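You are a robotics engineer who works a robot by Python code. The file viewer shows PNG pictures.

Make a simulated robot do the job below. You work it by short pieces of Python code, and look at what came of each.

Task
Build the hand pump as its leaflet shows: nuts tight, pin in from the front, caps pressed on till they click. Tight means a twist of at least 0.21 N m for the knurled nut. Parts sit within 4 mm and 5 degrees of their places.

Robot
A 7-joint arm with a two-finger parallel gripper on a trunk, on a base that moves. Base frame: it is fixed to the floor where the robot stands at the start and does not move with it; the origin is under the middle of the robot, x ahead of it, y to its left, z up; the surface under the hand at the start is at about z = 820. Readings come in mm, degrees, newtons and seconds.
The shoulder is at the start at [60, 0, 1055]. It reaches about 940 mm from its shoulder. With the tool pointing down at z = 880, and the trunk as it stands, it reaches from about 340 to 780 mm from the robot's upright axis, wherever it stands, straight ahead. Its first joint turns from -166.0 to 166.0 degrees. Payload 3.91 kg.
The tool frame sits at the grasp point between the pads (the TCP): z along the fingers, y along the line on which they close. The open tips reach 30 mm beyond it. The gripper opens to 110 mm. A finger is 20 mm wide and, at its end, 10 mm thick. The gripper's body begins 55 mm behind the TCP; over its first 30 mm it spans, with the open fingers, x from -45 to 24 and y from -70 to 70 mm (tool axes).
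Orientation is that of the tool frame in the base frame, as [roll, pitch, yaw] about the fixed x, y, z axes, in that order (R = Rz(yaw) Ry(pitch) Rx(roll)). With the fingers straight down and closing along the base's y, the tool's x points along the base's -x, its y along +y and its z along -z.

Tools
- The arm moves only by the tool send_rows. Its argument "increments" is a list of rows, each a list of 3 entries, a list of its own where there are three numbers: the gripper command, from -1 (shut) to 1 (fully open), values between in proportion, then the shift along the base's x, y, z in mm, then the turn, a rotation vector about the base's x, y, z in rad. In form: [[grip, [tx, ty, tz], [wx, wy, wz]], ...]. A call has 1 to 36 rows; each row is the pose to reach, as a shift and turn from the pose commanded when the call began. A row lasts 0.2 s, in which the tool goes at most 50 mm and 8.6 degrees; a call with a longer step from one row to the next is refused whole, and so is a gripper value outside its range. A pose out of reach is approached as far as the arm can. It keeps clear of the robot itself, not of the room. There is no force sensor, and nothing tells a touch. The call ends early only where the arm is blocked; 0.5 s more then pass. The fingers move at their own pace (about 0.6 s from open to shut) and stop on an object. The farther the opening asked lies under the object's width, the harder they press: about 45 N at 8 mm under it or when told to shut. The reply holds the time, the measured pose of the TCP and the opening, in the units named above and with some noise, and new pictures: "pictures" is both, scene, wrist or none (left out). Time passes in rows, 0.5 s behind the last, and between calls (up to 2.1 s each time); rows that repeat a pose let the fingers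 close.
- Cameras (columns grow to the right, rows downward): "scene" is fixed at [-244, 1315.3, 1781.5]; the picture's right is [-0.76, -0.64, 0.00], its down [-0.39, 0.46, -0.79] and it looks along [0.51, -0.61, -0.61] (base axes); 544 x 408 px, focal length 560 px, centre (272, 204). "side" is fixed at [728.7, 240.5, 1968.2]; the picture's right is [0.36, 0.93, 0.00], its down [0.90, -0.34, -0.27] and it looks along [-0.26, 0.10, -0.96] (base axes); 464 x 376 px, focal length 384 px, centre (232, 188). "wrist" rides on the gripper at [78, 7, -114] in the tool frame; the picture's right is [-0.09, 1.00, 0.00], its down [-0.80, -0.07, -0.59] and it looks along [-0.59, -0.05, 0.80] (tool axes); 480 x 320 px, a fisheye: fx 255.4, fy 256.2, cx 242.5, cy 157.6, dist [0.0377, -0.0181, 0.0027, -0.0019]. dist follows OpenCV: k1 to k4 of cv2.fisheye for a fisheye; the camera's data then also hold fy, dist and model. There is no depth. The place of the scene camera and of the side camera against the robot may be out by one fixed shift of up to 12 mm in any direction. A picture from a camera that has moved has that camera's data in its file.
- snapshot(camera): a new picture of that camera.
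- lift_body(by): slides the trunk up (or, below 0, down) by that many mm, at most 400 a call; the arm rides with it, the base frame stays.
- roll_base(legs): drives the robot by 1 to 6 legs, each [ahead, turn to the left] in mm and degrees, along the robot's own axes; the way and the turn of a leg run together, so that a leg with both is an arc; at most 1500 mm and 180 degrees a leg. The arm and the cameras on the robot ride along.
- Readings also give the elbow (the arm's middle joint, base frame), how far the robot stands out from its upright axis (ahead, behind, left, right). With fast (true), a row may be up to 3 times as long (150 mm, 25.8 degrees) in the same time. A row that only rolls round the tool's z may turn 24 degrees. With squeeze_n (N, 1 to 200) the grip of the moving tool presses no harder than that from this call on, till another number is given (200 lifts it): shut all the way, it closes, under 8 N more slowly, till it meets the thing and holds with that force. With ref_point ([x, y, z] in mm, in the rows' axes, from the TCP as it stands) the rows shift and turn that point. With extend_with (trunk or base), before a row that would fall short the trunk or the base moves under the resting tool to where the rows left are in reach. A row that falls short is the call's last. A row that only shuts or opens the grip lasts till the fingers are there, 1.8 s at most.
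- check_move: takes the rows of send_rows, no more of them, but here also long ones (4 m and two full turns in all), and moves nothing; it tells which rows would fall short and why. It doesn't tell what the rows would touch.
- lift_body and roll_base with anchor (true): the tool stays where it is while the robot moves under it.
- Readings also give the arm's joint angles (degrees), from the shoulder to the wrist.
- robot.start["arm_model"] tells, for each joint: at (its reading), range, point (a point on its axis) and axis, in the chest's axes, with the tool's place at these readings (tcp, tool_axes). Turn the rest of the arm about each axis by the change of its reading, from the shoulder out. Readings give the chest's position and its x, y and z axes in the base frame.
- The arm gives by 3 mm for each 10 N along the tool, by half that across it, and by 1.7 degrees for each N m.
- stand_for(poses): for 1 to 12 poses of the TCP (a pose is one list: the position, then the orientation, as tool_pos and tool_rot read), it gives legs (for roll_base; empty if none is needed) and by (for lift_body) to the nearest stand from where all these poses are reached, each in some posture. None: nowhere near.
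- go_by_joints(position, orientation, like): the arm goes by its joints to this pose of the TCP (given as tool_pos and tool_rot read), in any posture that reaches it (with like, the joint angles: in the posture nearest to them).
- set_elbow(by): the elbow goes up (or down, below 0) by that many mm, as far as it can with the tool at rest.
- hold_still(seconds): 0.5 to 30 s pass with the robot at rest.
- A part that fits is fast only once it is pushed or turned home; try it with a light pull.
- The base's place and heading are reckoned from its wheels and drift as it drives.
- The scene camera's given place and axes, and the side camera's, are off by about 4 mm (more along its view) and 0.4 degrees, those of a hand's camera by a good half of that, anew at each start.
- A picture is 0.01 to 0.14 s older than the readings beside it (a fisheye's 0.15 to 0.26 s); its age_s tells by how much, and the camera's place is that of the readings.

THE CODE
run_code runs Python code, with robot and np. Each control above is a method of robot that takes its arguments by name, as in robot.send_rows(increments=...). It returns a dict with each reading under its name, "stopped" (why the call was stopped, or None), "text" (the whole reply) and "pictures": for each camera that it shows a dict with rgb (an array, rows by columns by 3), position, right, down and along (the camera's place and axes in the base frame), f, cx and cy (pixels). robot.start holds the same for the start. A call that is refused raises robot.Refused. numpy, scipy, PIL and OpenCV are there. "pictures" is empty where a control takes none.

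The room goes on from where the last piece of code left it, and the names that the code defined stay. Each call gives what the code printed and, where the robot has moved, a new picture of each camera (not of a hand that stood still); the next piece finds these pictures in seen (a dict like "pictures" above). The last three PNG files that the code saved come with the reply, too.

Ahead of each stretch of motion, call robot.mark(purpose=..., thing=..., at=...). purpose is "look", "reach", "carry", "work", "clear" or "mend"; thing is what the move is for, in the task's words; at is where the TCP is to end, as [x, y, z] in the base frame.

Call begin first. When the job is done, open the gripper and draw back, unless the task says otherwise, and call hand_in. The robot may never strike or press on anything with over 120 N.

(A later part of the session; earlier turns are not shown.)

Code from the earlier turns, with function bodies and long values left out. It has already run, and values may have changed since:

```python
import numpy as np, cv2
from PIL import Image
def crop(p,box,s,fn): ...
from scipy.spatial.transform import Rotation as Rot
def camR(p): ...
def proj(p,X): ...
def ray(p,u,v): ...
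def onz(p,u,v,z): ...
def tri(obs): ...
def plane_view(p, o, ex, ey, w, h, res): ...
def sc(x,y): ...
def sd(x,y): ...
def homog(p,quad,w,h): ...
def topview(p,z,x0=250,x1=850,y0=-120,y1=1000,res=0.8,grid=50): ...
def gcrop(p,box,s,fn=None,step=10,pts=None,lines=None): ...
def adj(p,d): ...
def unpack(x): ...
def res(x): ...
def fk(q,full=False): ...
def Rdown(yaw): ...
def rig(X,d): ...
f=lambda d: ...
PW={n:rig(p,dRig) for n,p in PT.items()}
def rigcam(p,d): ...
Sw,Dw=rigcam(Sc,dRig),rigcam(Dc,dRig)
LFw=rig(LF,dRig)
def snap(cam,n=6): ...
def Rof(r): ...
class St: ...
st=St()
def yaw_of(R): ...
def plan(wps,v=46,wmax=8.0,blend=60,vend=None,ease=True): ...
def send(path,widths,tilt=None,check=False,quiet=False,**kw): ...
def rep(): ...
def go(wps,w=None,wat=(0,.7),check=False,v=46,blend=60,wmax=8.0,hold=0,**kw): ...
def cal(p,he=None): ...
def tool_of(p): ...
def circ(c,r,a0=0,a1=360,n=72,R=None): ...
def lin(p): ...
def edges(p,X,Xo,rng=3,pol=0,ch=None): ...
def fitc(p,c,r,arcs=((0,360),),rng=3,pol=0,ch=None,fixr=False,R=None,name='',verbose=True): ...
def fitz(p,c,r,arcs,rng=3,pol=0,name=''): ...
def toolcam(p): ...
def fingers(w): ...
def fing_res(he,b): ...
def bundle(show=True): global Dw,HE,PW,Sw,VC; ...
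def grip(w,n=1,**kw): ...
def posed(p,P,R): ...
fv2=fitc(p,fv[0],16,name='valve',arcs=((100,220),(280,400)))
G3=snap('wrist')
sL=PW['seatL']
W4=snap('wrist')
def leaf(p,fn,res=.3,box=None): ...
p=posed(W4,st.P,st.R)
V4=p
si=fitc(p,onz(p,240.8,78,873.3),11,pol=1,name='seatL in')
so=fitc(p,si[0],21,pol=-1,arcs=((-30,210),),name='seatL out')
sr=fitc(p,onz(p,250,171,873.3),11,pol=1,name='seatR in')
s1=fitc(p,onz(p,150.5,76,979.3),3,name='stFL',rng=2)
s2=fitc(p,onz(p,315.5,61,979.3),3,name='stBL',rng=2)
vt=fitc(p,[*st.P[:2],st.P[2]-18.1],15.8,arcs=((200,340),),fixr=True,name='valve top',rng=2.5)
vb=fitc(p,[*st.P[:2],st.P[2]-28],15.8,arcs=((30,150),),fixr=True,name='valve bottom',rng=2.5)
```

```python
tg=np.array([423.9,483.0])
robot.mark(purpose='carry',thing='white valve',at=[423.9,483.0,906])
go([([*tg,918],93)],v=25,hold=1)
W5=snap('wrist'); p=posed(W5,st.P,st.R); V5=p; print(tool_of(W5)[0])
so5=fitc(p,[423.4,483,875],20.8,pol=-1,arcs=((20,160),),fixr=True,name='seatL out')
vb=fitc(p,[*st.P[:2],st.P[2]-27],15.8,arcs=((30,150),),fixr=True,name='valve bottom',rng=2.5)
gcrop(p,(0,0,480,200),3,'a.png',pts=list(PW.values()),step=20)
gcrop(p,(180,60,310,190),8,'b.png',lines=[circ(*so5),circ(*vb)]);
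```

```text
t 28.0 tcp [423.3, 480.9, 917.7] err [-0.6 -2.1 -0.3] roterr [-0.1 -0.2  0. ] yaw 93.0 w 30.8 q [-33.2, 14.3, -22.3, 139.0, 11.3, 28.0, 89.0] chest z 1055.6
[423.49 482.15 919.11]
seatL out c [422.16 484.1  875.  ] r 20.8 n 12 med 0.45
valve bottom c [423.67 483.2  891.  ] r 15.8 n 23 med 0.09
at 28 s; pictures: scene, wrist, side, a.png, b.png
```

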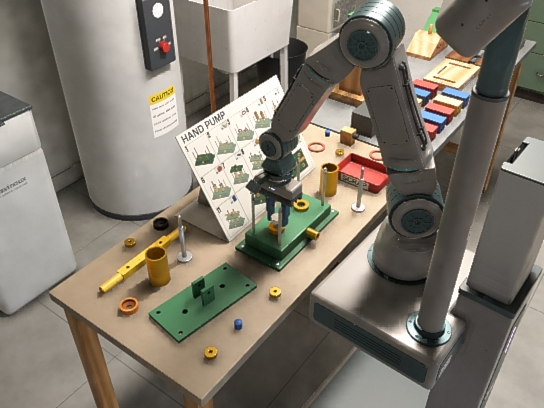

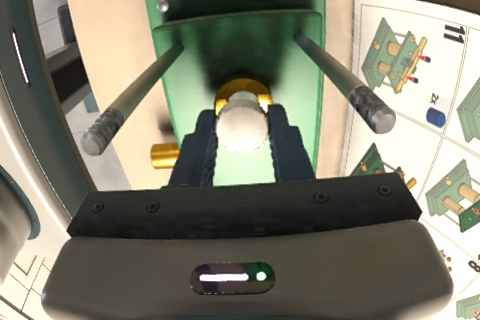

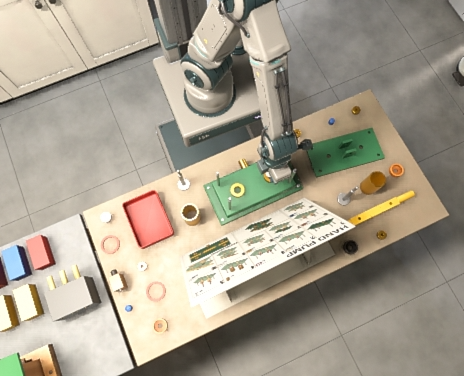

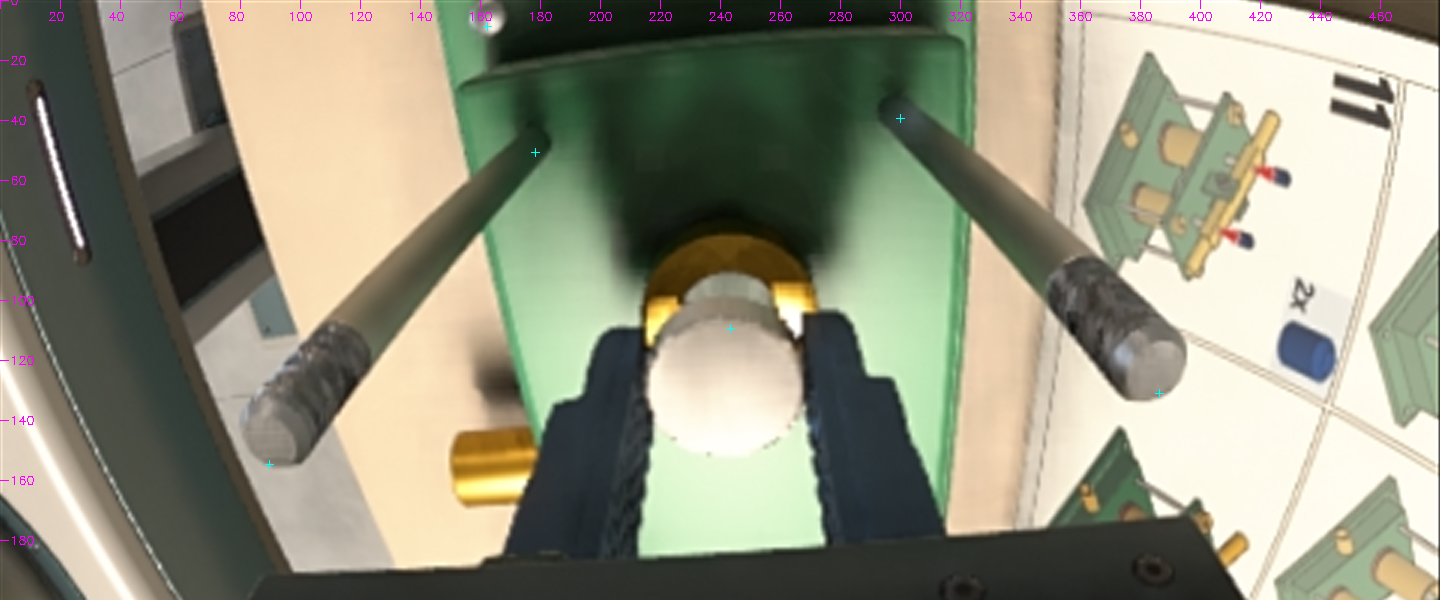

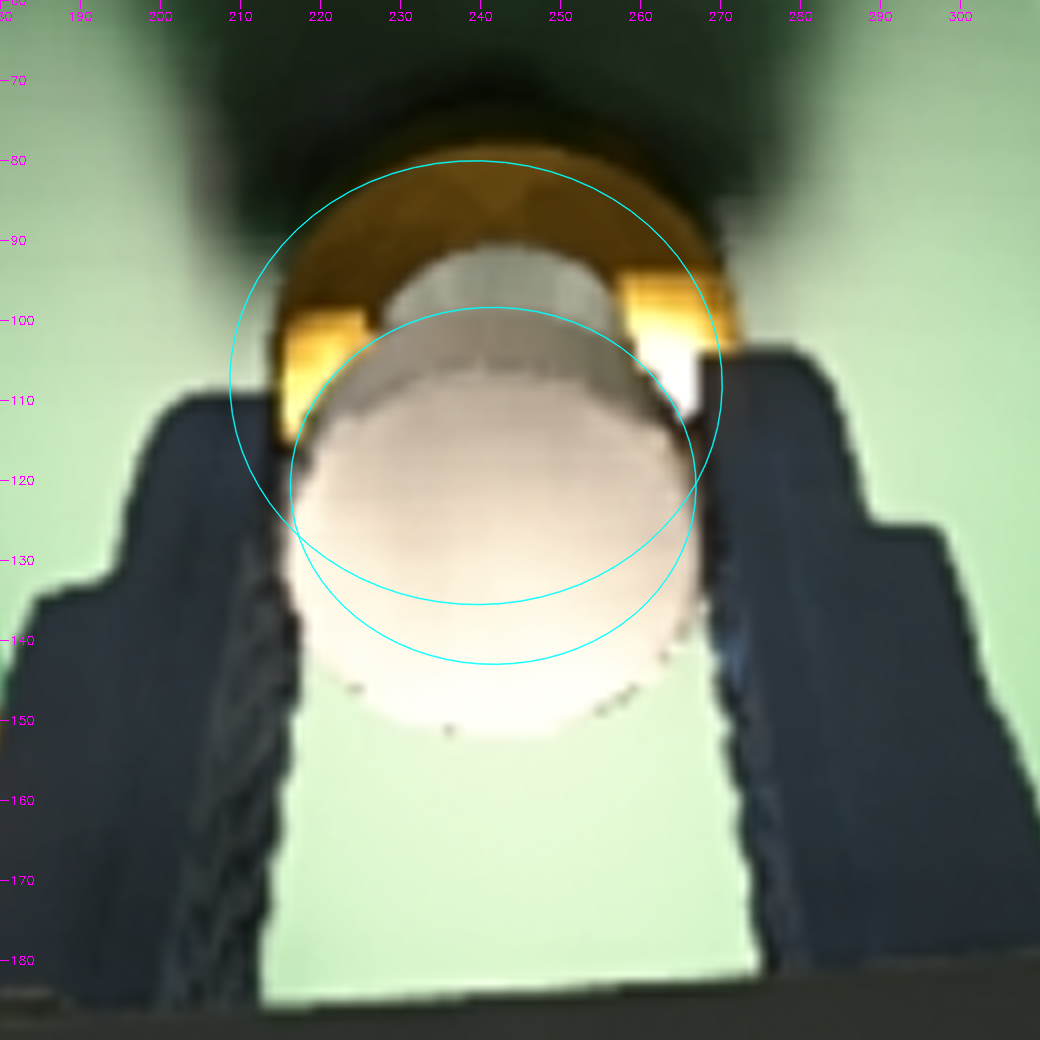

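```python
def lin(p):
    return 255*(p['rgb'].astype(float)/255)**p.get('gam',1.0)
p=dict(V5); p['gam']=.6
for z in (873,875,877):
    hi=fitc(p,onz(p,243,107,z),11.1,pol=-1,ch=(0,0.3,1),arcs=((35,150),),fixr=True,name='hole z%d'%z,rng=4)
    so5=fitc(p,hi[0],20.8,pol=-1,arcs=((45,135),),fixr=True,name='  out',rng=3)
for z in (979,980,981,982):
    a4=[fitc(V4,onz(V4,*uv,z),3.1,rng=2,verbose=False) for uv in((150.5,76),(316,60.5))]
    a5=[fitc(V5,onz(V5,*uv,z),3.1,rng=2.5,verbose=False) for uv in((90.5,146),(383.5,124))]
    print(z,'V4',a4[0][0][:2],a4[1][0][:2],np.linalg.norm(a4[0][0]-a4[1][0]).round(2),'V5',a5[0][0][:2],a5[1][0][:2],np.linalg.norm(a5[0][0]-a5[1][0]).round(2),a5[0][1].round(2))
hi=fitc(p,onz(p,243,107,875),11.1,pol=-1,ch=(0,0.3,1),arcs=((35,150),),fixr=True,rng=4)
gcrop(p,(180,60,310,190),8,'a.png',lines=[circ(hi[0],20.8),circ(*hi)])
Image.fromarray(np.concatenate([gcrop(V5,(70,95,135,165),10,lines=[circ(*a5[0])]),gcrop(V5,(340,75,405,145),10,lines=[circ(*a5[1])])],1)).save('b.png')
```

```text
hole z873 c [424.6  485.76 873.  ] r 11.1 n 24 med 0.07
  out c [424.76 484.78 873.  ] r 20.8 n 19 med 0.09
hole z875 c [424.63 486.53 875.  ] r 11.1 n 24 med 0.05
  out c [424.78 485.43 875.  ] r 20.8 n 19 med 0.1
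hole z877 c [424.67 487.31 877.  ] r 11.1 n 24 med 0.05
  out c [424.8  486.09 877.  ] r 20.8 n 19 med 0.08
979 V4 [380.42 523.45] [462.14 527.83] 81.84 V5 [383.6 526. ] [462.31 530.42] 78.83 2.91
980 V4 [380.82 523.76] [461.85 528.1 ] 81.15 V5 [384.44 526.64] [461.63 530.98] 77.31 2.86
981 V4 [381.22 524.07] [461.57 528.37] 80.47 V5 [385.27 527.29] [460.95 531.54] 75.8 2.8
982 V4 [381.62 524.37] [461.28 528.64] 79.78 V5 [386.11 527.94] [460.28 532.1 ] 74.28 2.74
 c [424.63 486.53 875.  ] r 11.1 n 24 med 0.05
at 28 s; pictures: a.png, b.png
```

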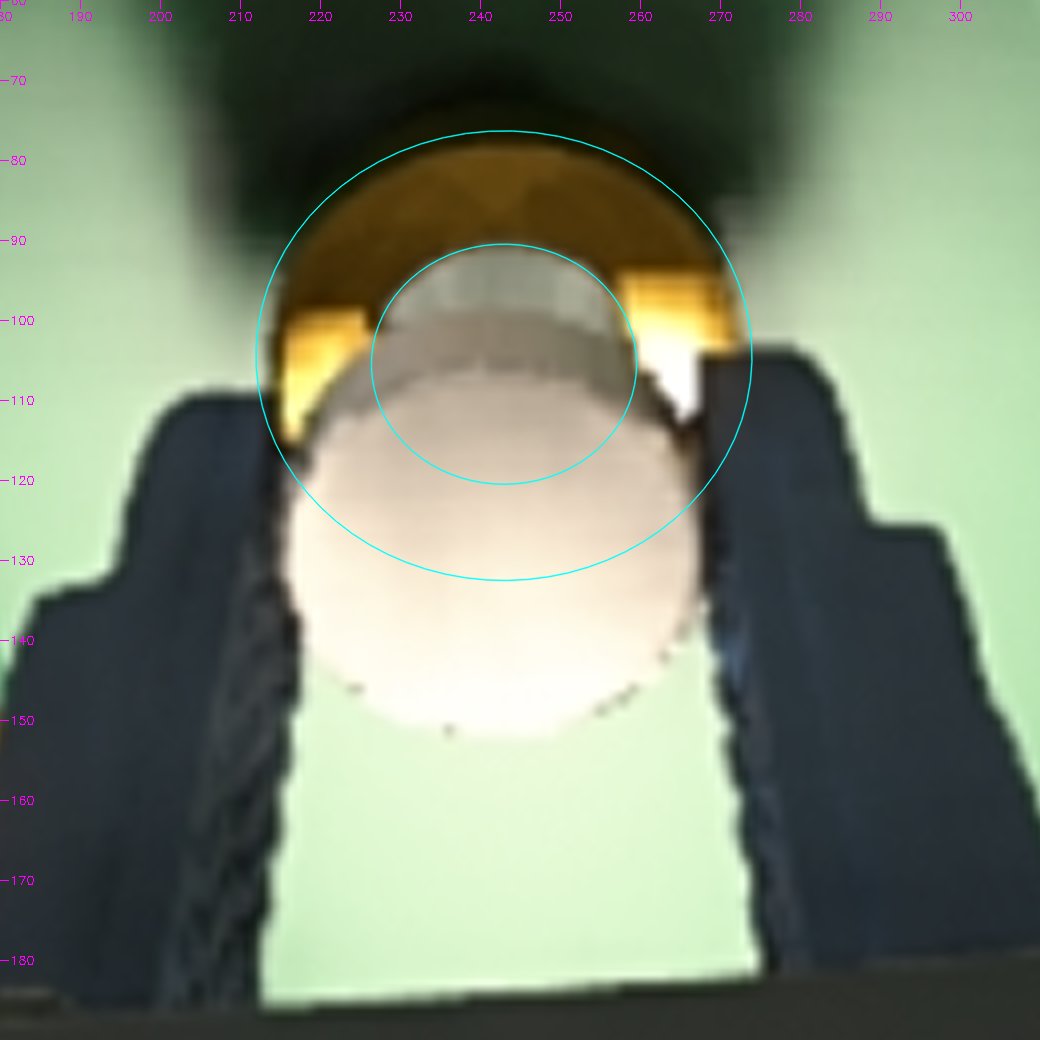

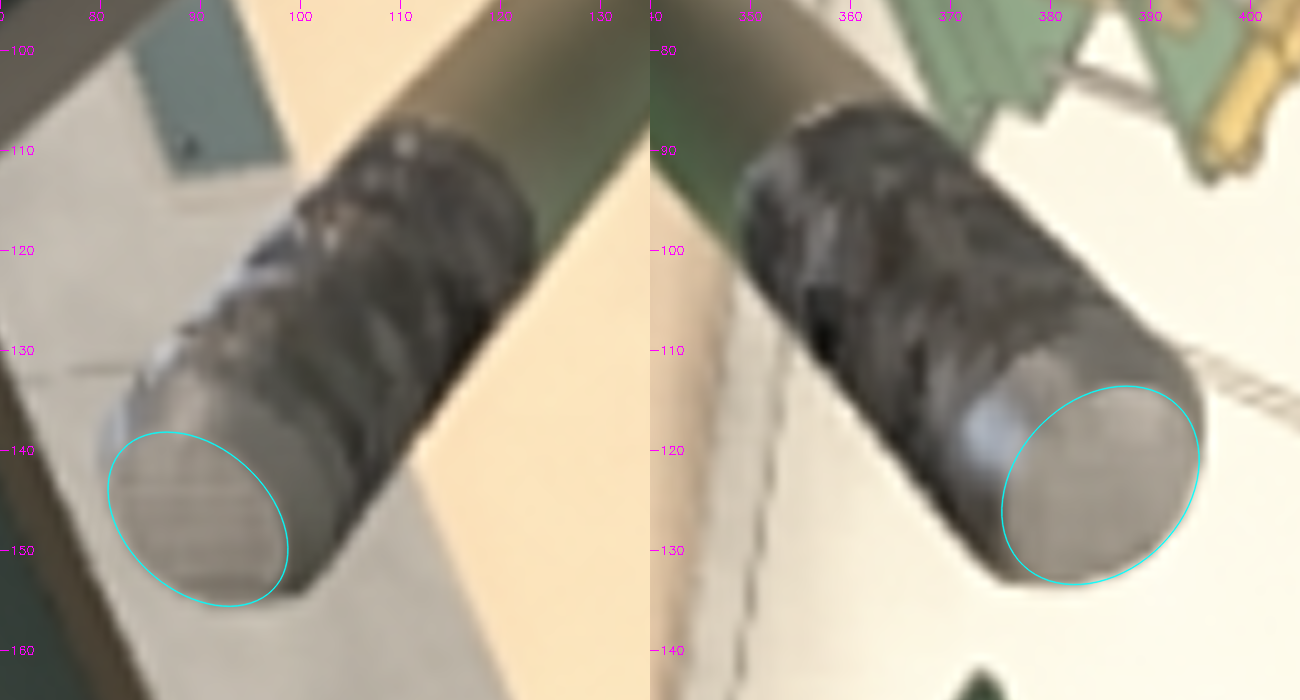

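```python
def settle():
    st.last=robot.hold_still(seconds=0.5); rep()
settle(); W6=snap('wrist'); V6=posed(W6,st.P,st.R); print(tool_of(W6)[0],Rot.from_matrix(tool_of(W6)[1]).as_euler('xyz',degrees=True))
for z in (978,979,980):
    a5=[fitc(V6,onz(V6,*uv,z),3.,rng=3,verbose=False) for uv in((90.5,146),(383.5,124))]
    print(z,'V6',a5[0][0][:2],a5[1][0][:2],np.linalg.norm(a5[0][0]-a5[1][0]).round(2),a5[0][1].round(2),proj(V6,a5[0][0]),proj(V6,a5[1][0]))
p=dict(V6); p['gam']=.6
hi=fitc(p,onz(p,243,107,873),11.1,pol=-1,ch=(0,0.3,1),arcs=((35,150),),fixr=True,rng=4)
so5=fitc(p,hi[0],20.8,pol=-1,arcs=((45,135),),fixr=True,name='  out',rng=3)
```

```text
t 28.5 tcp [423.2, 481.0, 917.8] err [-0.7 -2.  -0.2] roterr [-0.1 -0.2  0. ] yaw 93.0 w 30.8 q [-33.2, 14.3, -22.3, 139.0, 11.3, 28.0, 89.1] chest z 1055.6
[423.33 482.19 919.18] [179.68  -0.06  92.98]
978 V6 [382.39 525.25] [463.37 529.11] 81.07 3.27 [ 88.71 147.4 ] [385.71 126.18]
979 V6 [383.23 525.9 ] [462.69 529.69] 79.56 3.22 [ 88.68 147.4 ] [385.71 126.18]
980 V6 [384.07 526.55] [462.01 530.27] 78.02 3.16 [ 88.69 147.4 ] [385.71 126.18]
 c [424.81 484.63 873.  ] r 11.1 n 24 med 0.26
  out c [424.79 483.82 873.  ] r 20.8 n 19 med 0.08
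at 29 s; pictures: scene, wrist, side
```

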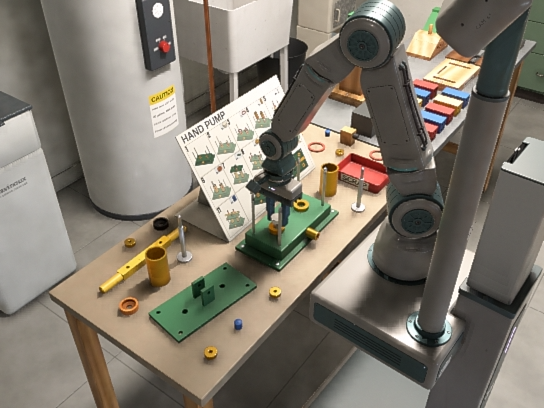

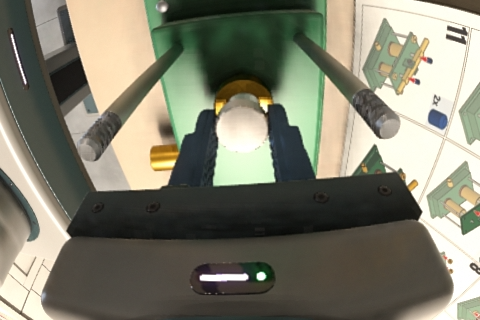

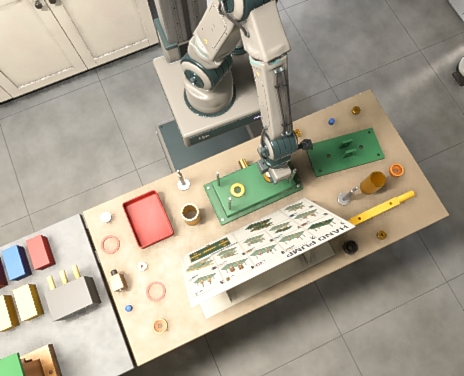

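```python
tg=st.P[:2]+[1.1,1.0]
robot.mark(purpose='carry',thing='white valve',at=[float(tg[0]),float(tg[1]),904.5])
go([([*tg,914],93),([*tg,904.5],93)],v=6,blend=2,hold=2)
W7=snap('wrist'); p=posed(W7,st.P,st.R); p['gam']=.6
so5=fitc(p,[*tg,873],20.8,pol=-1,arcs=((45,135),),fixr=True,name='  out',rng=3)
vb=fitc(p,[*st.P[:2],st.P[2]-27],15.8,arcs=((30,150),),fixr=True,name='valve bottom',rng=2.5)
gcrop(p,(180,60,310,190),8,'a.png',lines=[circ(*so5),circ(*vb)]);
```

```text
t 29.8 tcp [423.9, 482.1, 906.6] err [-1.1 -1.9  2.1] roterr [ 0.  -0.1 -0.1] yaw 93.0 w 30.8 q [-31.9, 16.4, -21.0, 138.9, 13.3, 26.2, 87.3] chest z 1056.0
  out c [424.46 484.57 873.  ] r 20.8 n 19 med 0.09
valve bottom c [424.79 484.51 877.5 ] r 15.8 n 25 med 0.13
at 30 s; pictures: scene, wrist, side, a.png
```

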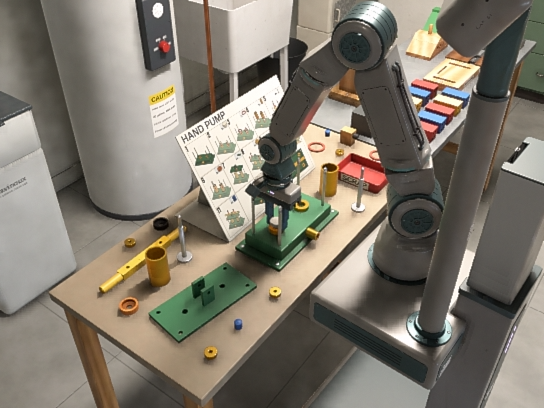

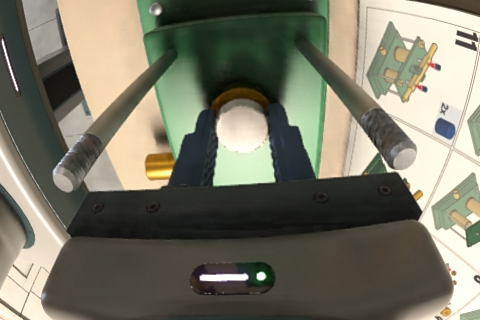

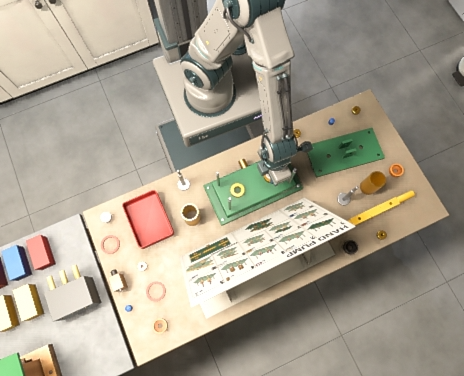

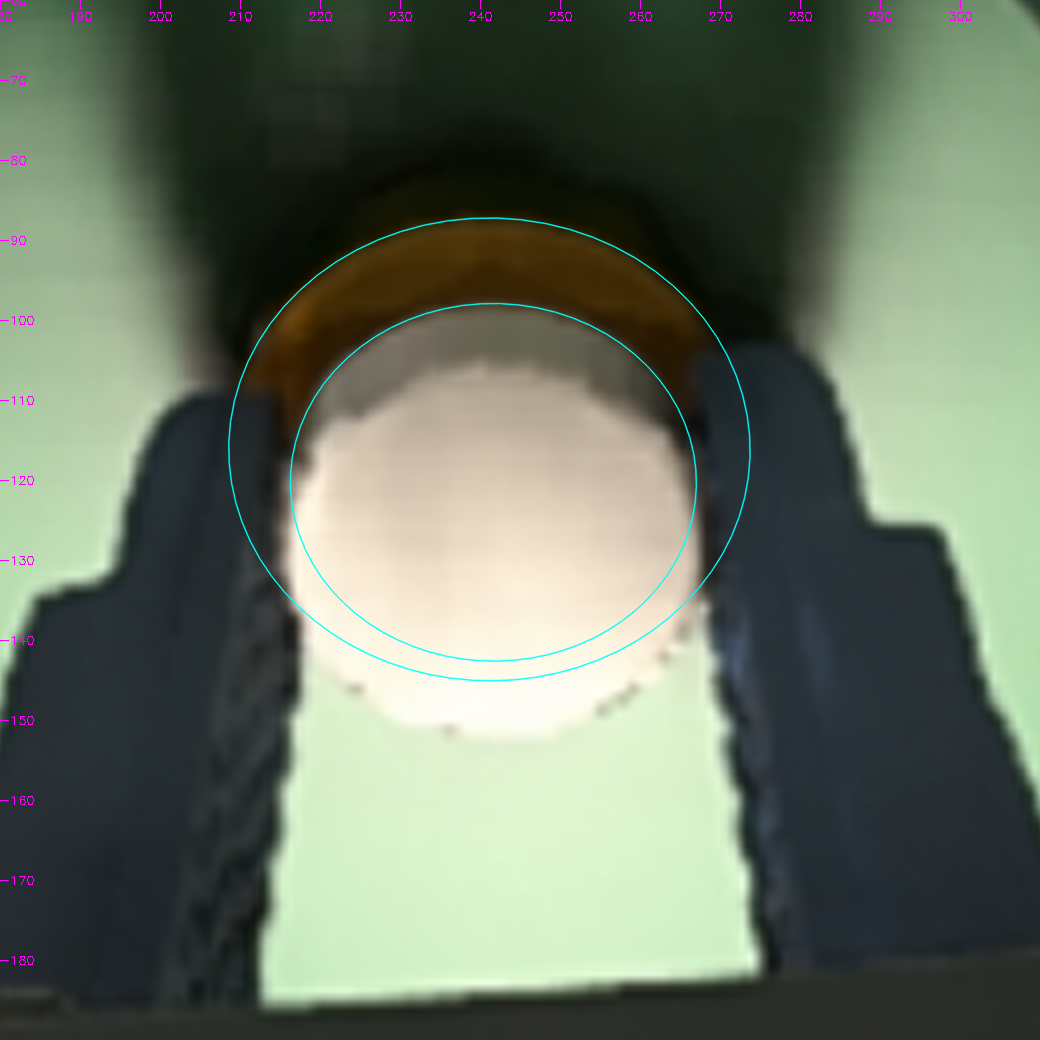

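```python
V7=posed(W7,st.P,st.R); print(tool_of(W7)[0])
def studpair(V,uvs,z0=979):
    z=z0
    for it in range(4):
        a=[fitc(V,onz(V,*uv,z),3.05,rng=2.5,fixr=True,verbose=False) for uv in uvs]; uvs=[proj(V,c) for c,_ in a]
        d=np.linalg.norm(a[0][0]-a[1][0]); z=V['position'][2]-(V['position'][2]-z)*80/d
    c=[onz(V,*uv,z) for uv in uvs]; print('studs',c[0].round(2),c[1].round(2),'mid',((c[0]+c[1])/2).round(2)); return c
s7=studpair(V7,((64,181),(402,159))); s6=studpair(V6,((88.7,147.4),(385.7,126.2))); s4=studpair(V4,((150.5,76),(316,60.5)))
Image.fromarray(np.concatenate([gcrop(V7,(40,130,105,200),10,lines=[circ(s7[0],3.05)]),gcrop(V7,(360,110,425,180),10,lines=[circ(s7[1],3.05)])],1)).save('a.png')
S2=snap('scene'); gcrop(S2,(250,190,305,245),18,'b.png',lines=[circ([424.8,484.2,873],20.8)])
D2=snap('side'); gcrop(D2,(245,150,300,200),18,'c.png');
```

```text
[425.03 482.34 906.52]
studs [382.45 525.59 978.7 ] [462.32 530.1  978.7 ] mid [422.39 527.84 978.7 ]
studs [383.02 525.73 978.55] [462.97 528.66 978.55] mid [423.   527.2  978.55]
studs [381.5  524.28 981.7 ] [461.38 528.58 981.7 ] mid [421.44 526.43 981.7 ]
at 30 s; pictures: a.png, b.png, c.png
```

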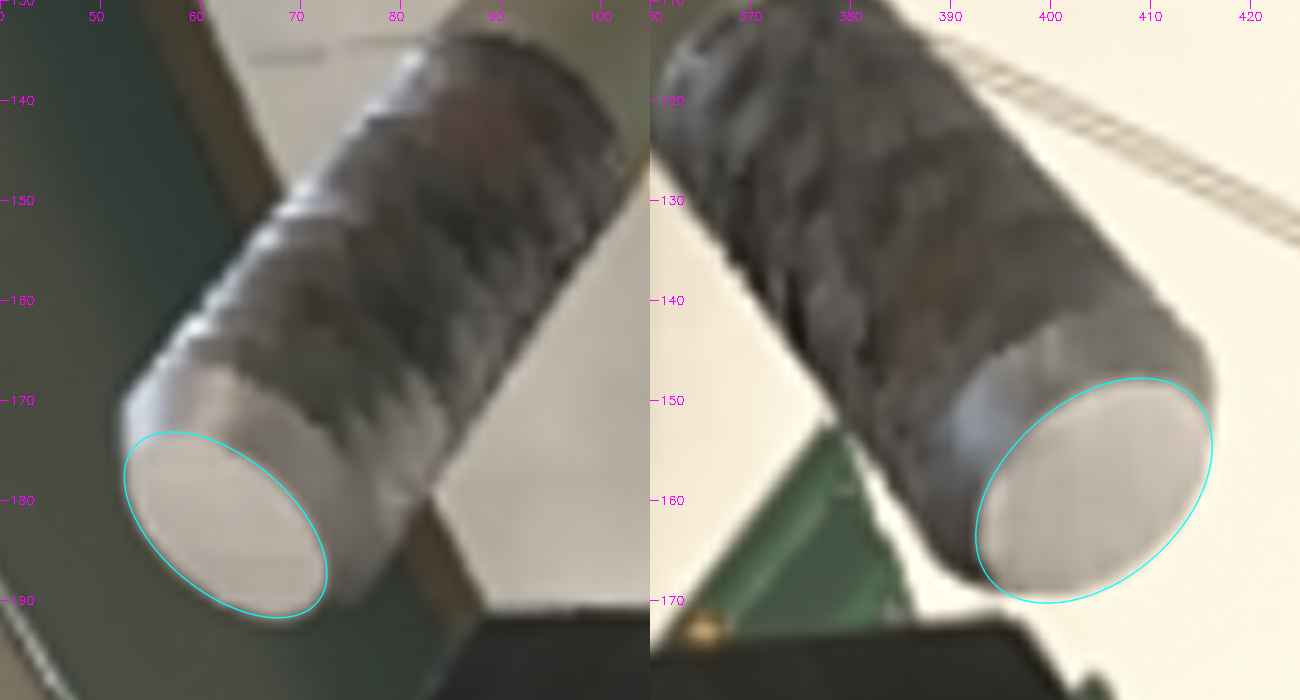

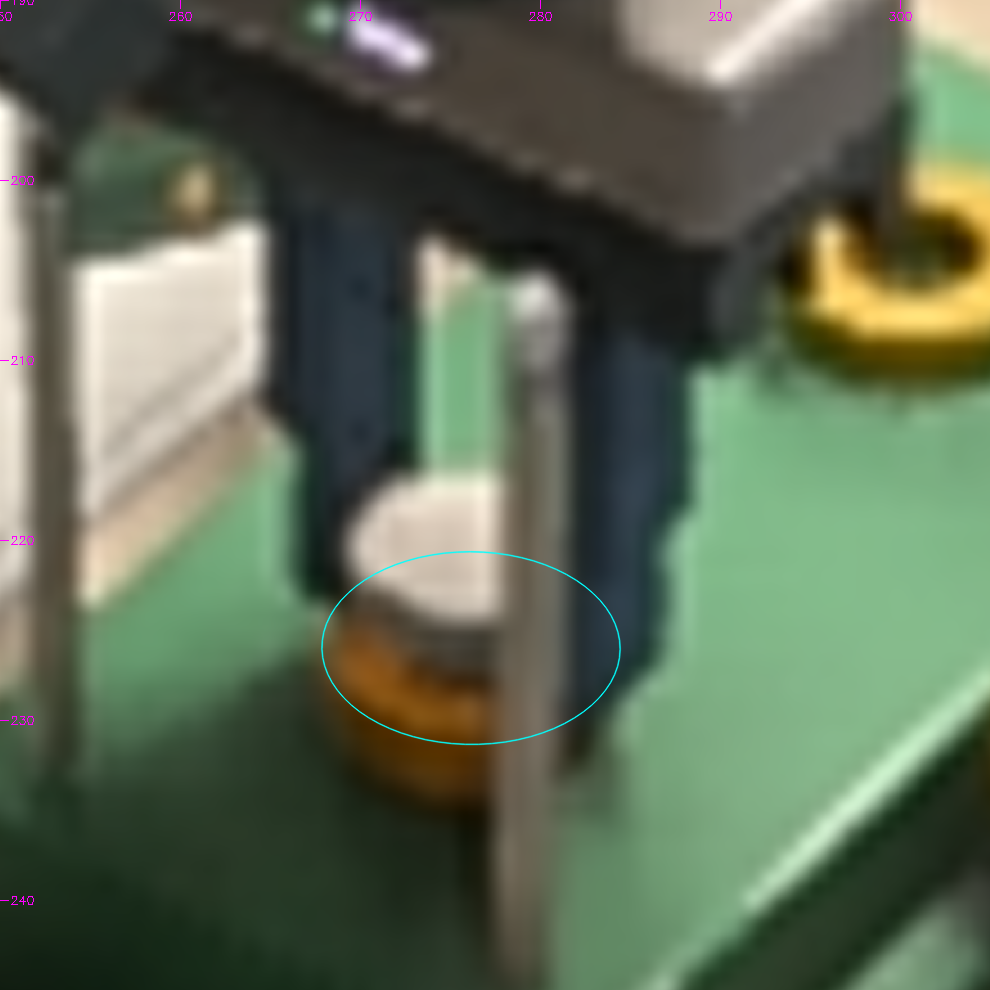

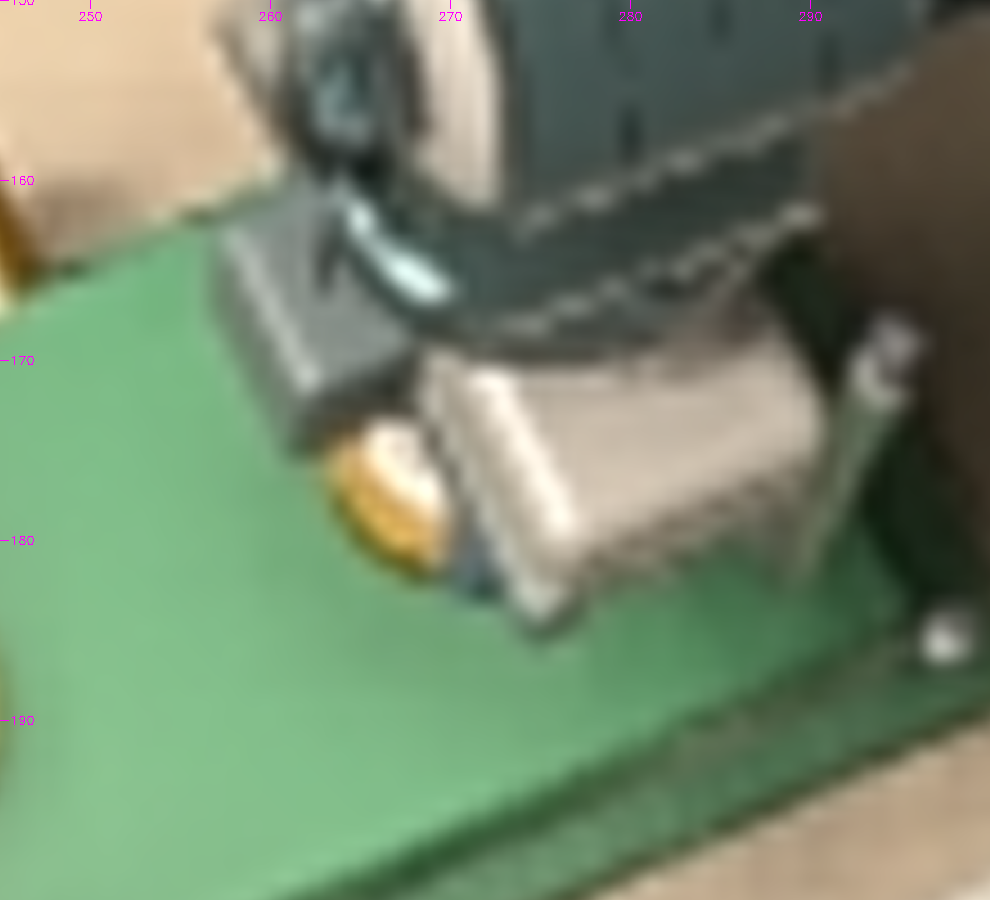

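```python
robot.mark(purpose='clear',thing='white valve',at=[float(a) for a in st.P])
grip(44)
W8=snap('wrist'); p=posed(W8,st.P,st.R); p['gam']=.6
vt=fitc(p,[*st.P[:2],883],15.8,arcs=((180,360),),fixr=True,name='valve top',rng=4)
gcrop(p,(180,60,310,190),8,'a.png',lines=[circ(*so5),circ(*vt)]);
```

```text
t 30.5 tcp [424.6, 482.4, 904.4] err [-0.4 -1.6 -0.1] roterr [-0.   0.  -0.1] yaw 93.0 w 43.9 q [-31.7, 16.8, -20.8, 139.0, 13.6, 25.9, 87.0] chest z 1055.8
valve top c [424.18 483.92 883.  ] r 15.8 n 33 med 0.19
at 31 s; pictures: scene, wrist, side, a.png
```

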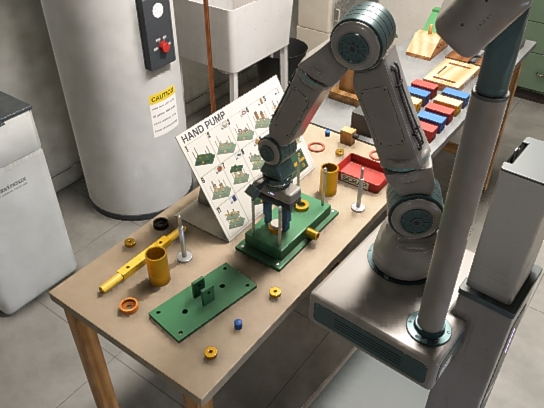

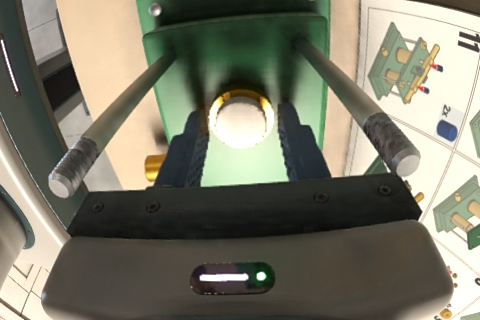

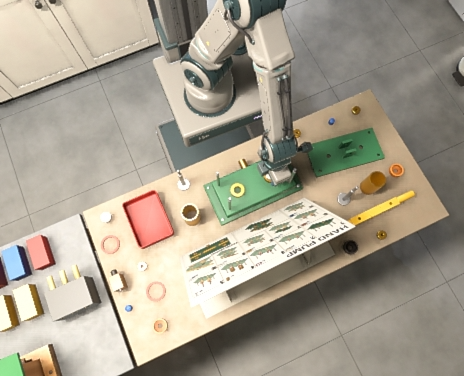

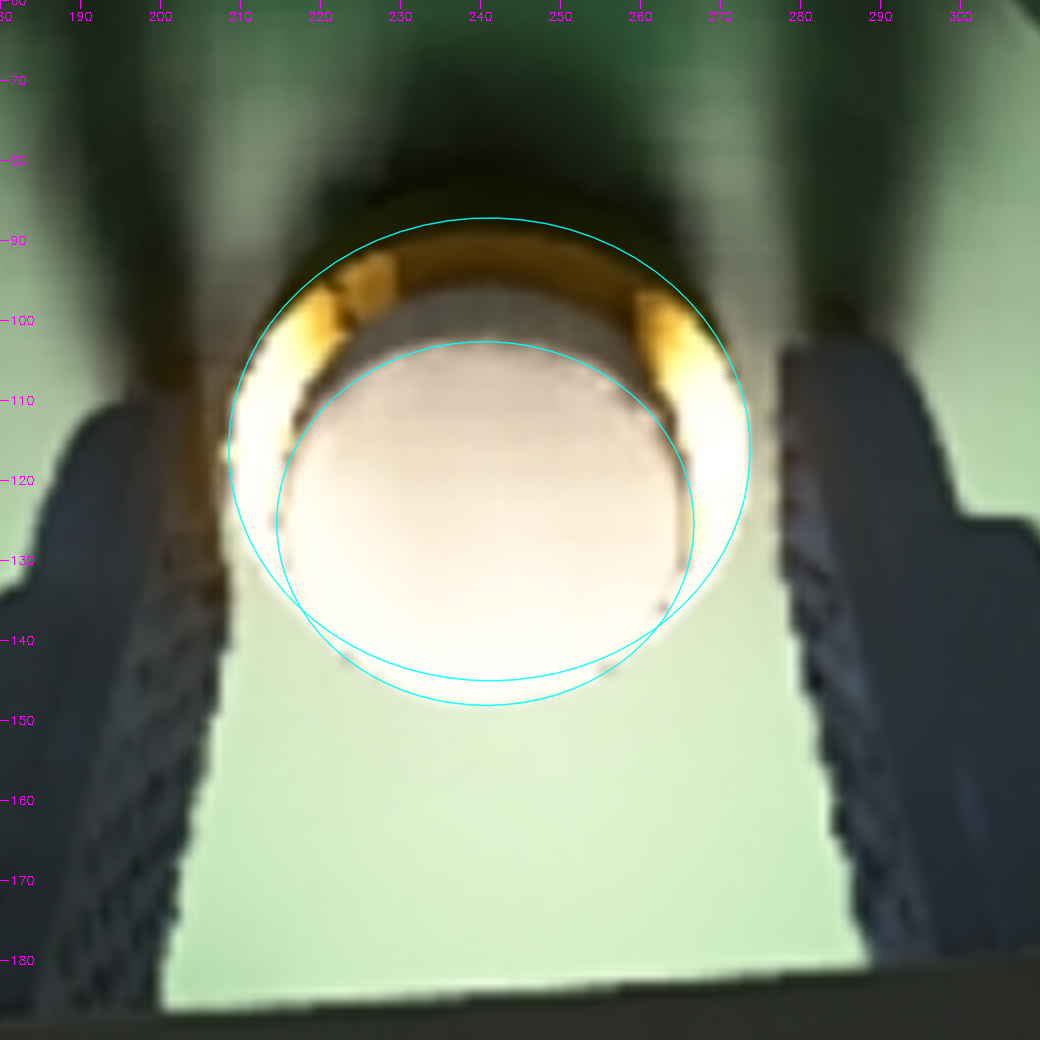

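```python
V8=posed(W8,st.P,st.R); print(tool_of(W8)[0])
s8=studpair(V8,((59,186),(405,164)))
p=dict(V8);p['gam']=.6
for z in (872,874,876):
    so8=fitc(p,[424.5,484,z],20.8,pol=-1,arcs=((45,135),),fixr=True,name='seat',rng=3)
    vb=fitc(p,[424.5,484,z],15.8,arcs=((55,125),),fixr=True,name='  head bottom',rng=3,pol=-1,ch=(0,.2,1))
S2=snap('scene'); gcrop(S2,(250,190,305,245),18,'b.png',lines=[circ([424.8,484.2,873],20.8)]);
```

```text
[425.09 483.09 904.2 ]
studs [382.26 525.58 980.8 ] [462.14 529.96 980.8 ] mid [422.2  527.77 980.8 ]
seat c [424.25 483.25 872.  ] r 20.8 n 18 med 0.1
  head bottom c [424.22 483.68 872.  ] r 15.8 n 14 med 0.12
seat c [424.32 483.99 874.  ] r 20.8 n 19 med 0.07
  head bottom c [424.06 484.55 874.  ] r 15.8 n 15 med 0.1
seat c [424.38 484.72 876.  ] r 20.8 n 19 med 0.06
  head bottom c [424.16 485.37 876.  ] r 15.8 n 14 med 0.09
at 31 s; pictures: b.png
```

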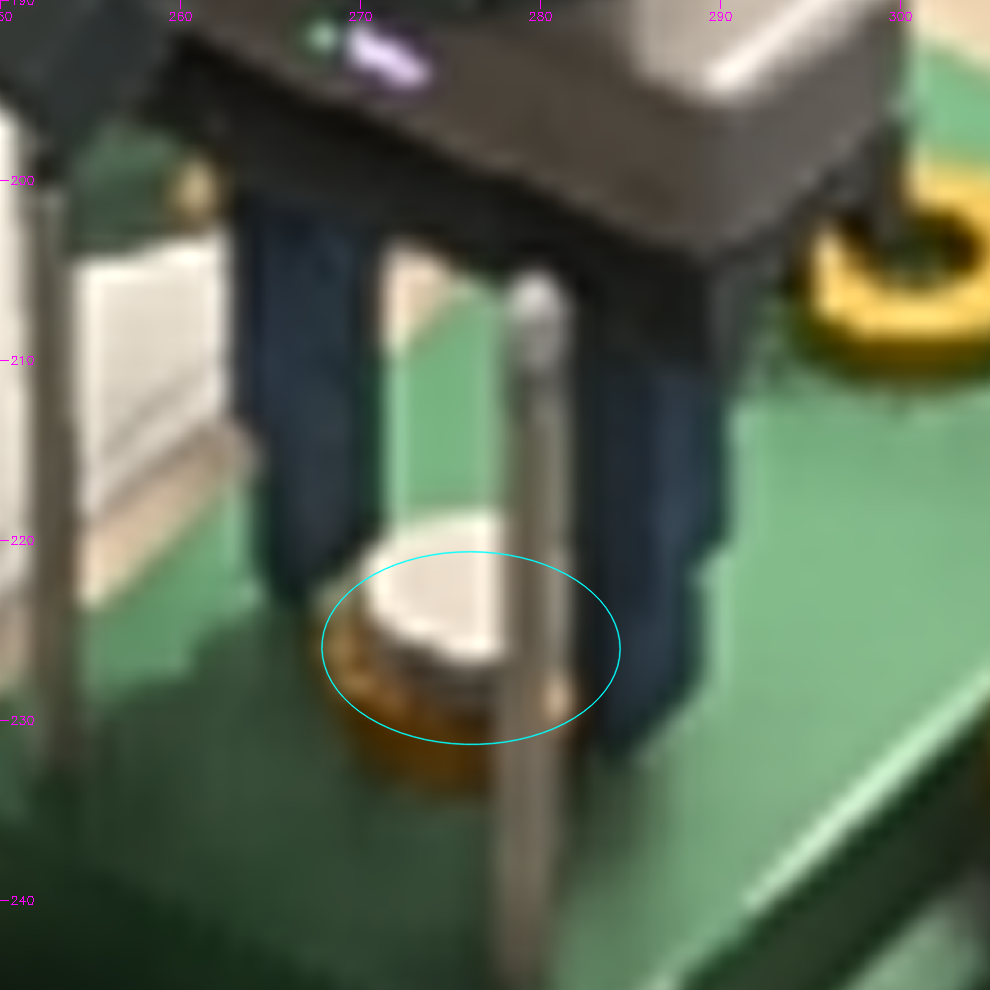

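```python
DZ=1.4
for n in PW: PW[n]=PW[n]+[0,0,DZ]
for c in (Sw,Dw): c['position']=c['position']+[0,0,DZ]
PW['seatL']=np.array([424.4,484.3,874.7])
vR=PW['vR']; print(vR)
robot.mark(purpose='reach',thing='second white valve',at=[float(vR[0]),float(vR[1]),905])
go([([*st.P[:2],1045],93),([385,170,1045],None),([vR[0],vR[1],975],215),([vR[0],vR[1],905],215)],w=48,blend=[25,80,50],hold=2,wat=(.3,1))
W9=snap('wrist'); p=V9=posed(W9,st.P,st.R); print(tool_of(W9)[0])
fv=fitc(p,vR,16,pol=-1,name='valve',rng=5)
gcrop(p,(0,0,480,200),3,'a.png',pts=list(PW.values()),step=20,lines=[circ(*fv)]);
```

```text
[354.66 -22.23 837.86]
t 35.2 tcp [353.5, -23.0, 902.8] err [-1.2 -0.8 -2.2] roterr [ 0.2 -0.1 -0.2] yaw 215.0 w 47.8 q [34.3, 38.4, -35.5, 106.5, 30.9, 45.2, -120.8] chest z 1056.4
[354.53 -23.51 904.62]
valve c [355.18 -20.61 837.86] r 15.79 n 63 med 0.2
at 35 s; pictures: scene, wrist, side, a.png
```

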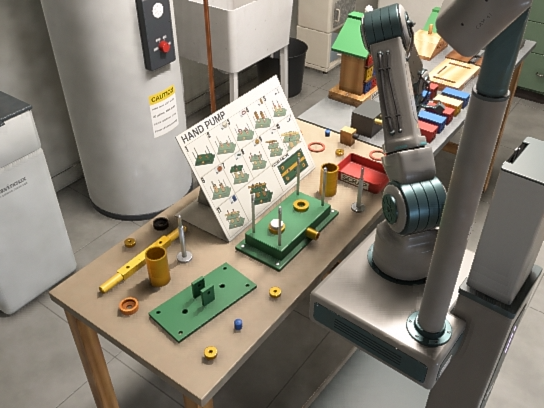

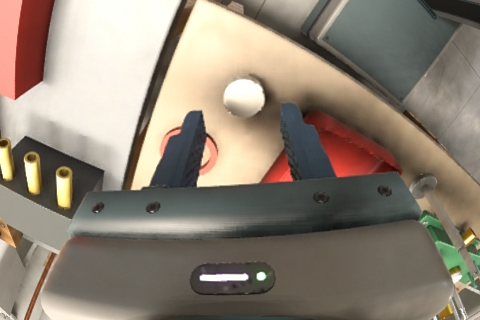

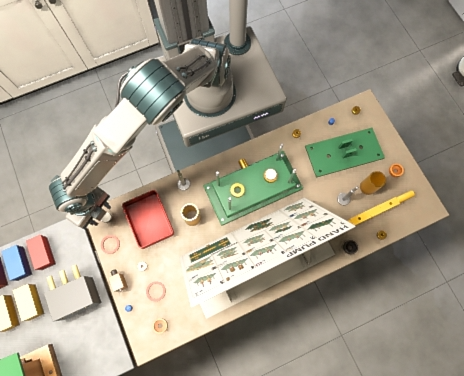

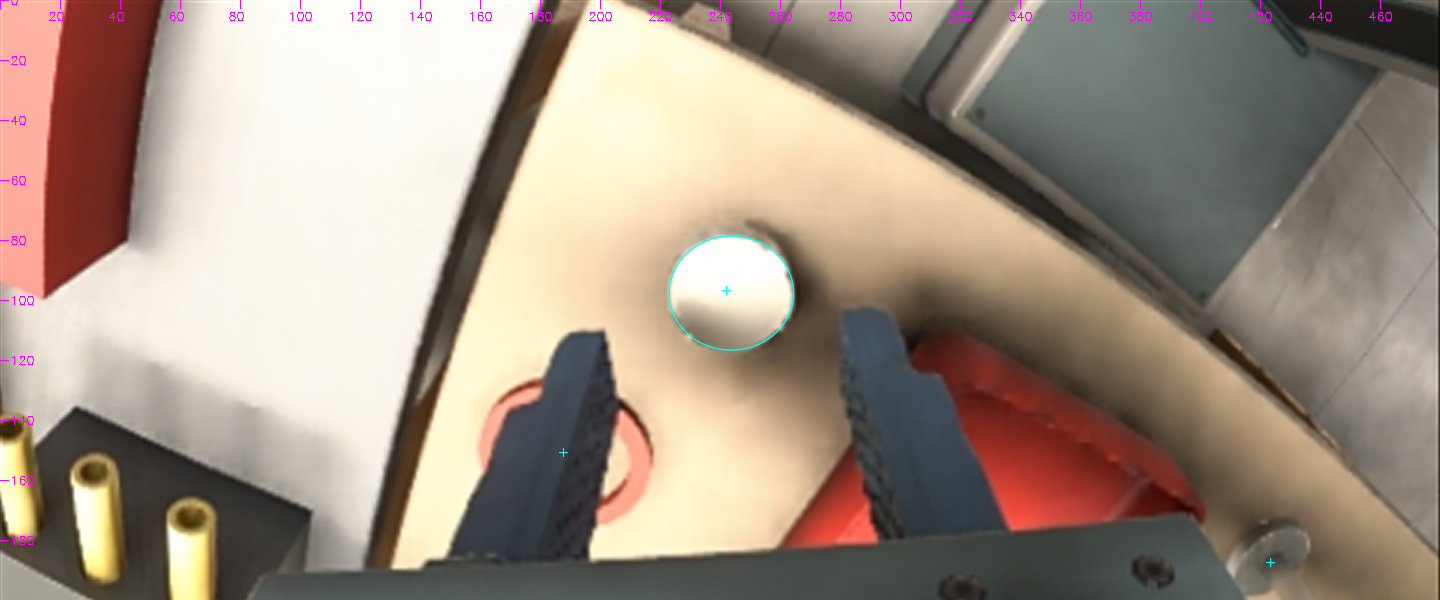

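```python
g=[fv[0][0],fv[0][1],856.5]
robot.mark(purpose='reach',thing='second white valve',at=[float(a) for a in g])
go([([g[0],g[1],885],None),(g,215)],w=44,v=22,blend=12)
grip(0,squeeze_n=12)
G=snap('wrist',2); crop(G,(180,60,310,180),5,'b.png')
sR=np.array([430.6,374.5,874.7])
if 28<st.last['gripper_width']<33:
    robot.mark(purpose='carry',thing='second white valve',at=[430.6,374.5,930])
    go([([*st.P[:2],960],215),([390,150,1045],None),([*sR[:2],1045],273),([*sR[:2],930],273)],blend=[50,70,28],hold=2)
    W10=snap('wrist'); p=V10=posed(W10,st.P,st.R); print(tool_of(W10)[0])
    gcrop(p,(0,0,480,200),3,'a.png',pts=list(PW.values()),step=20,lines=[circ(sR,20.8)]);
```

```text
t 36.5 tcp [354.1, -23.4, 856.2] err [-1.1 -2.8 -0.3] roterr [ 0.3 -0.  -0.2] yaw 215.0 w 44.8 q [36.5, 43.4, -32.6, 107.0, 35.3, 40.3, -124.2] chest z 1056.4
t 37.7 tcp [354.6, -22.4, 856.8] err [-0.6 -1.8  0.3] roterr [ 0.3 -0.1 -0.2] yaw 215.0 w 31.0 q [36.6, 43.5, -32.5, 107.0, 35.4, 40.2, -124.2] chest z 1056.4
t 41.2 tcp [432.0, 373.6, 929.2] err [ 1.4 -0.9 -0.8] roterr [ 0.1  0.  -0.3] yaw 273.0 w 31.0 q [-12.5, 12.7, -20.7, 138.0, 8.9, 30.6, -107.7] chest z 1055.0
[431.62 373.25 928.13]
at 41 s; pictures: scene, wrist, side, b.png, a.png
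```

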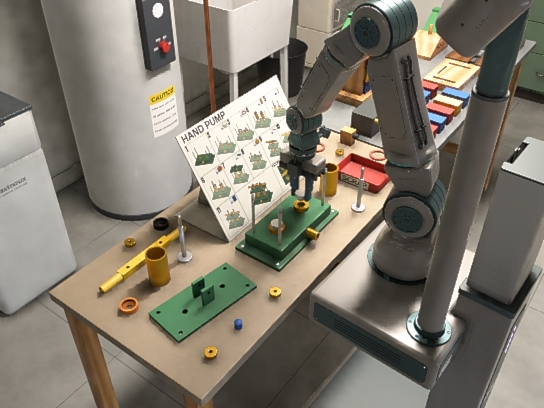

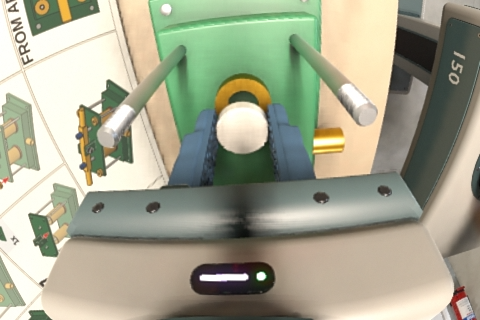

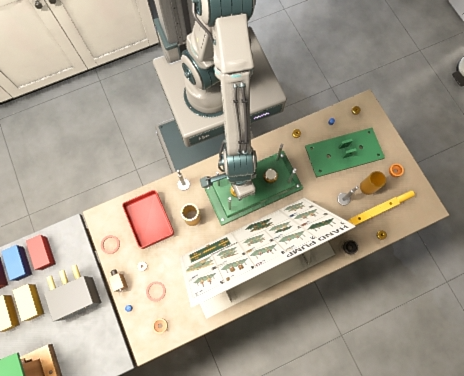

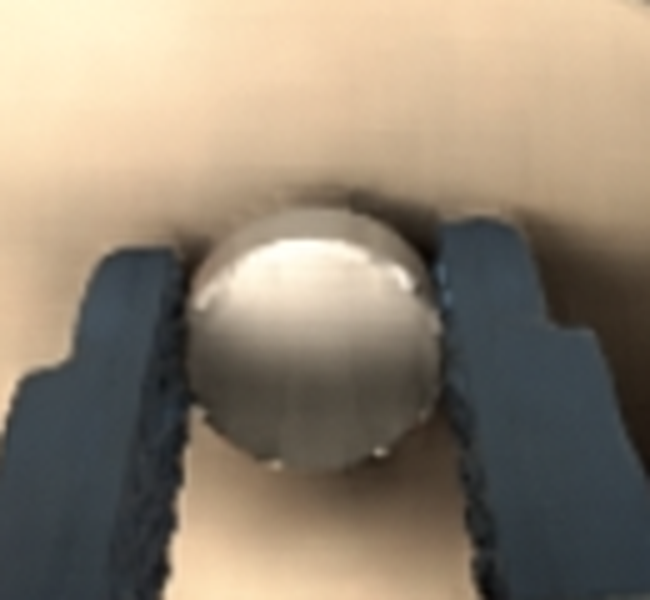

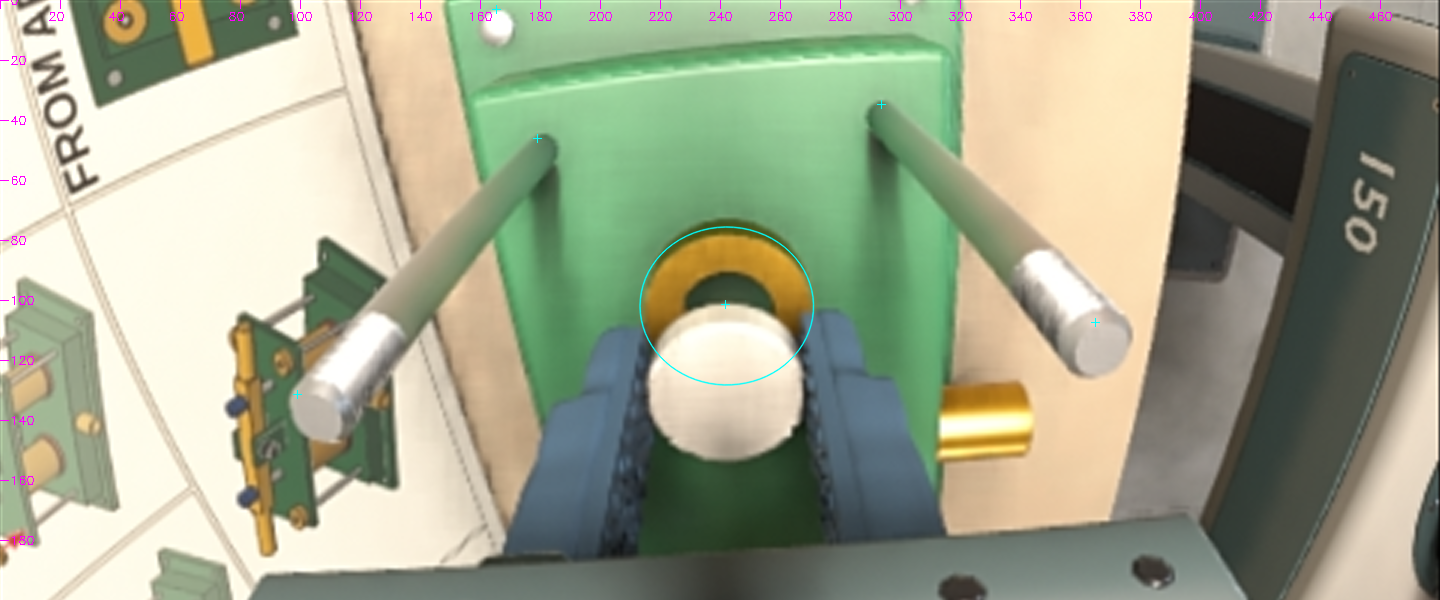

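```python
s10=studpair(V10,((105,139),(366.5,116)))
dz=s10[0][2]-980.8; zs=874.7+dz; print('dz',dz)
p=dict(V10)
hi=fitc(p,onz(p,243,105,zs),11.1,pol=1,ch=(1,0,0),arcs=((205,335),),name='hole',rng=3,fixr=True)
so=fitc(p,hi[0],20.8,pol=-1,ch=(1,0,0),arcs=((185,355),),name='out',rng=3)
so2=fitc(p,hi[0],20.6,pol=-1,ch=(1,0,0),arcs=((185,355),),name='out fix',rng=3,fixr=True)
vt=fitc(p,[*st.P[:2],st.P[2]-18.6],15.8,arcs=((20,160),),fixr=True,name='valve top',rng=3)
vb=fitc(p,[*st.P[:2],st.P[2]-27],15.8,arcs=((210,330),),fixr=True,name='valve bottom',rng=3)
gcrop(p,(180,60,310,170),8,'a.png',lines=[circ(*f) for f in(hi,so,vt,vb)])
Image.fromarray(np.concatenate([gcrop(V10,(80,95,145,165),10,lines=[circ(s10[0],3.05)]),gcrop(V10,(325,70,390,140),10,lines=[circ(s10[1],3.05)])],1)).save('b.png')
m=(s10[0]+s10[1])/2; u=s10[0]-s10[1]; a=np.arctan2(u[1],u[0]); print(np.degrees(a), m[:2]+43*np.array([-np.sin(a),np.cos(a)]))
```

```text
studs [471.98 335.44 980.95] [392.13 330.52 980.95] mid [432.05 332.98 980.95]
dz 0.1541191671475417
hole c [430.22 375.69 874.85] r 11.1 n 27 med 0.06
out c [430.2  375.89 874.85] r 20.39 n 35 med 0.1
out fix c [430.21 376.15 874.85] r 20.6 n 35 med 0.11
valve top c [430.69 376.67 911.4 ] r 15.8 n 29 med 0.12
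valve bottom c [430.55 376.06 903.  ] r 15.8 n 25 med 0.09
3.524006016546959 [429.41 375.9 ]
at 41 s; pictures: a.png, b.png
```

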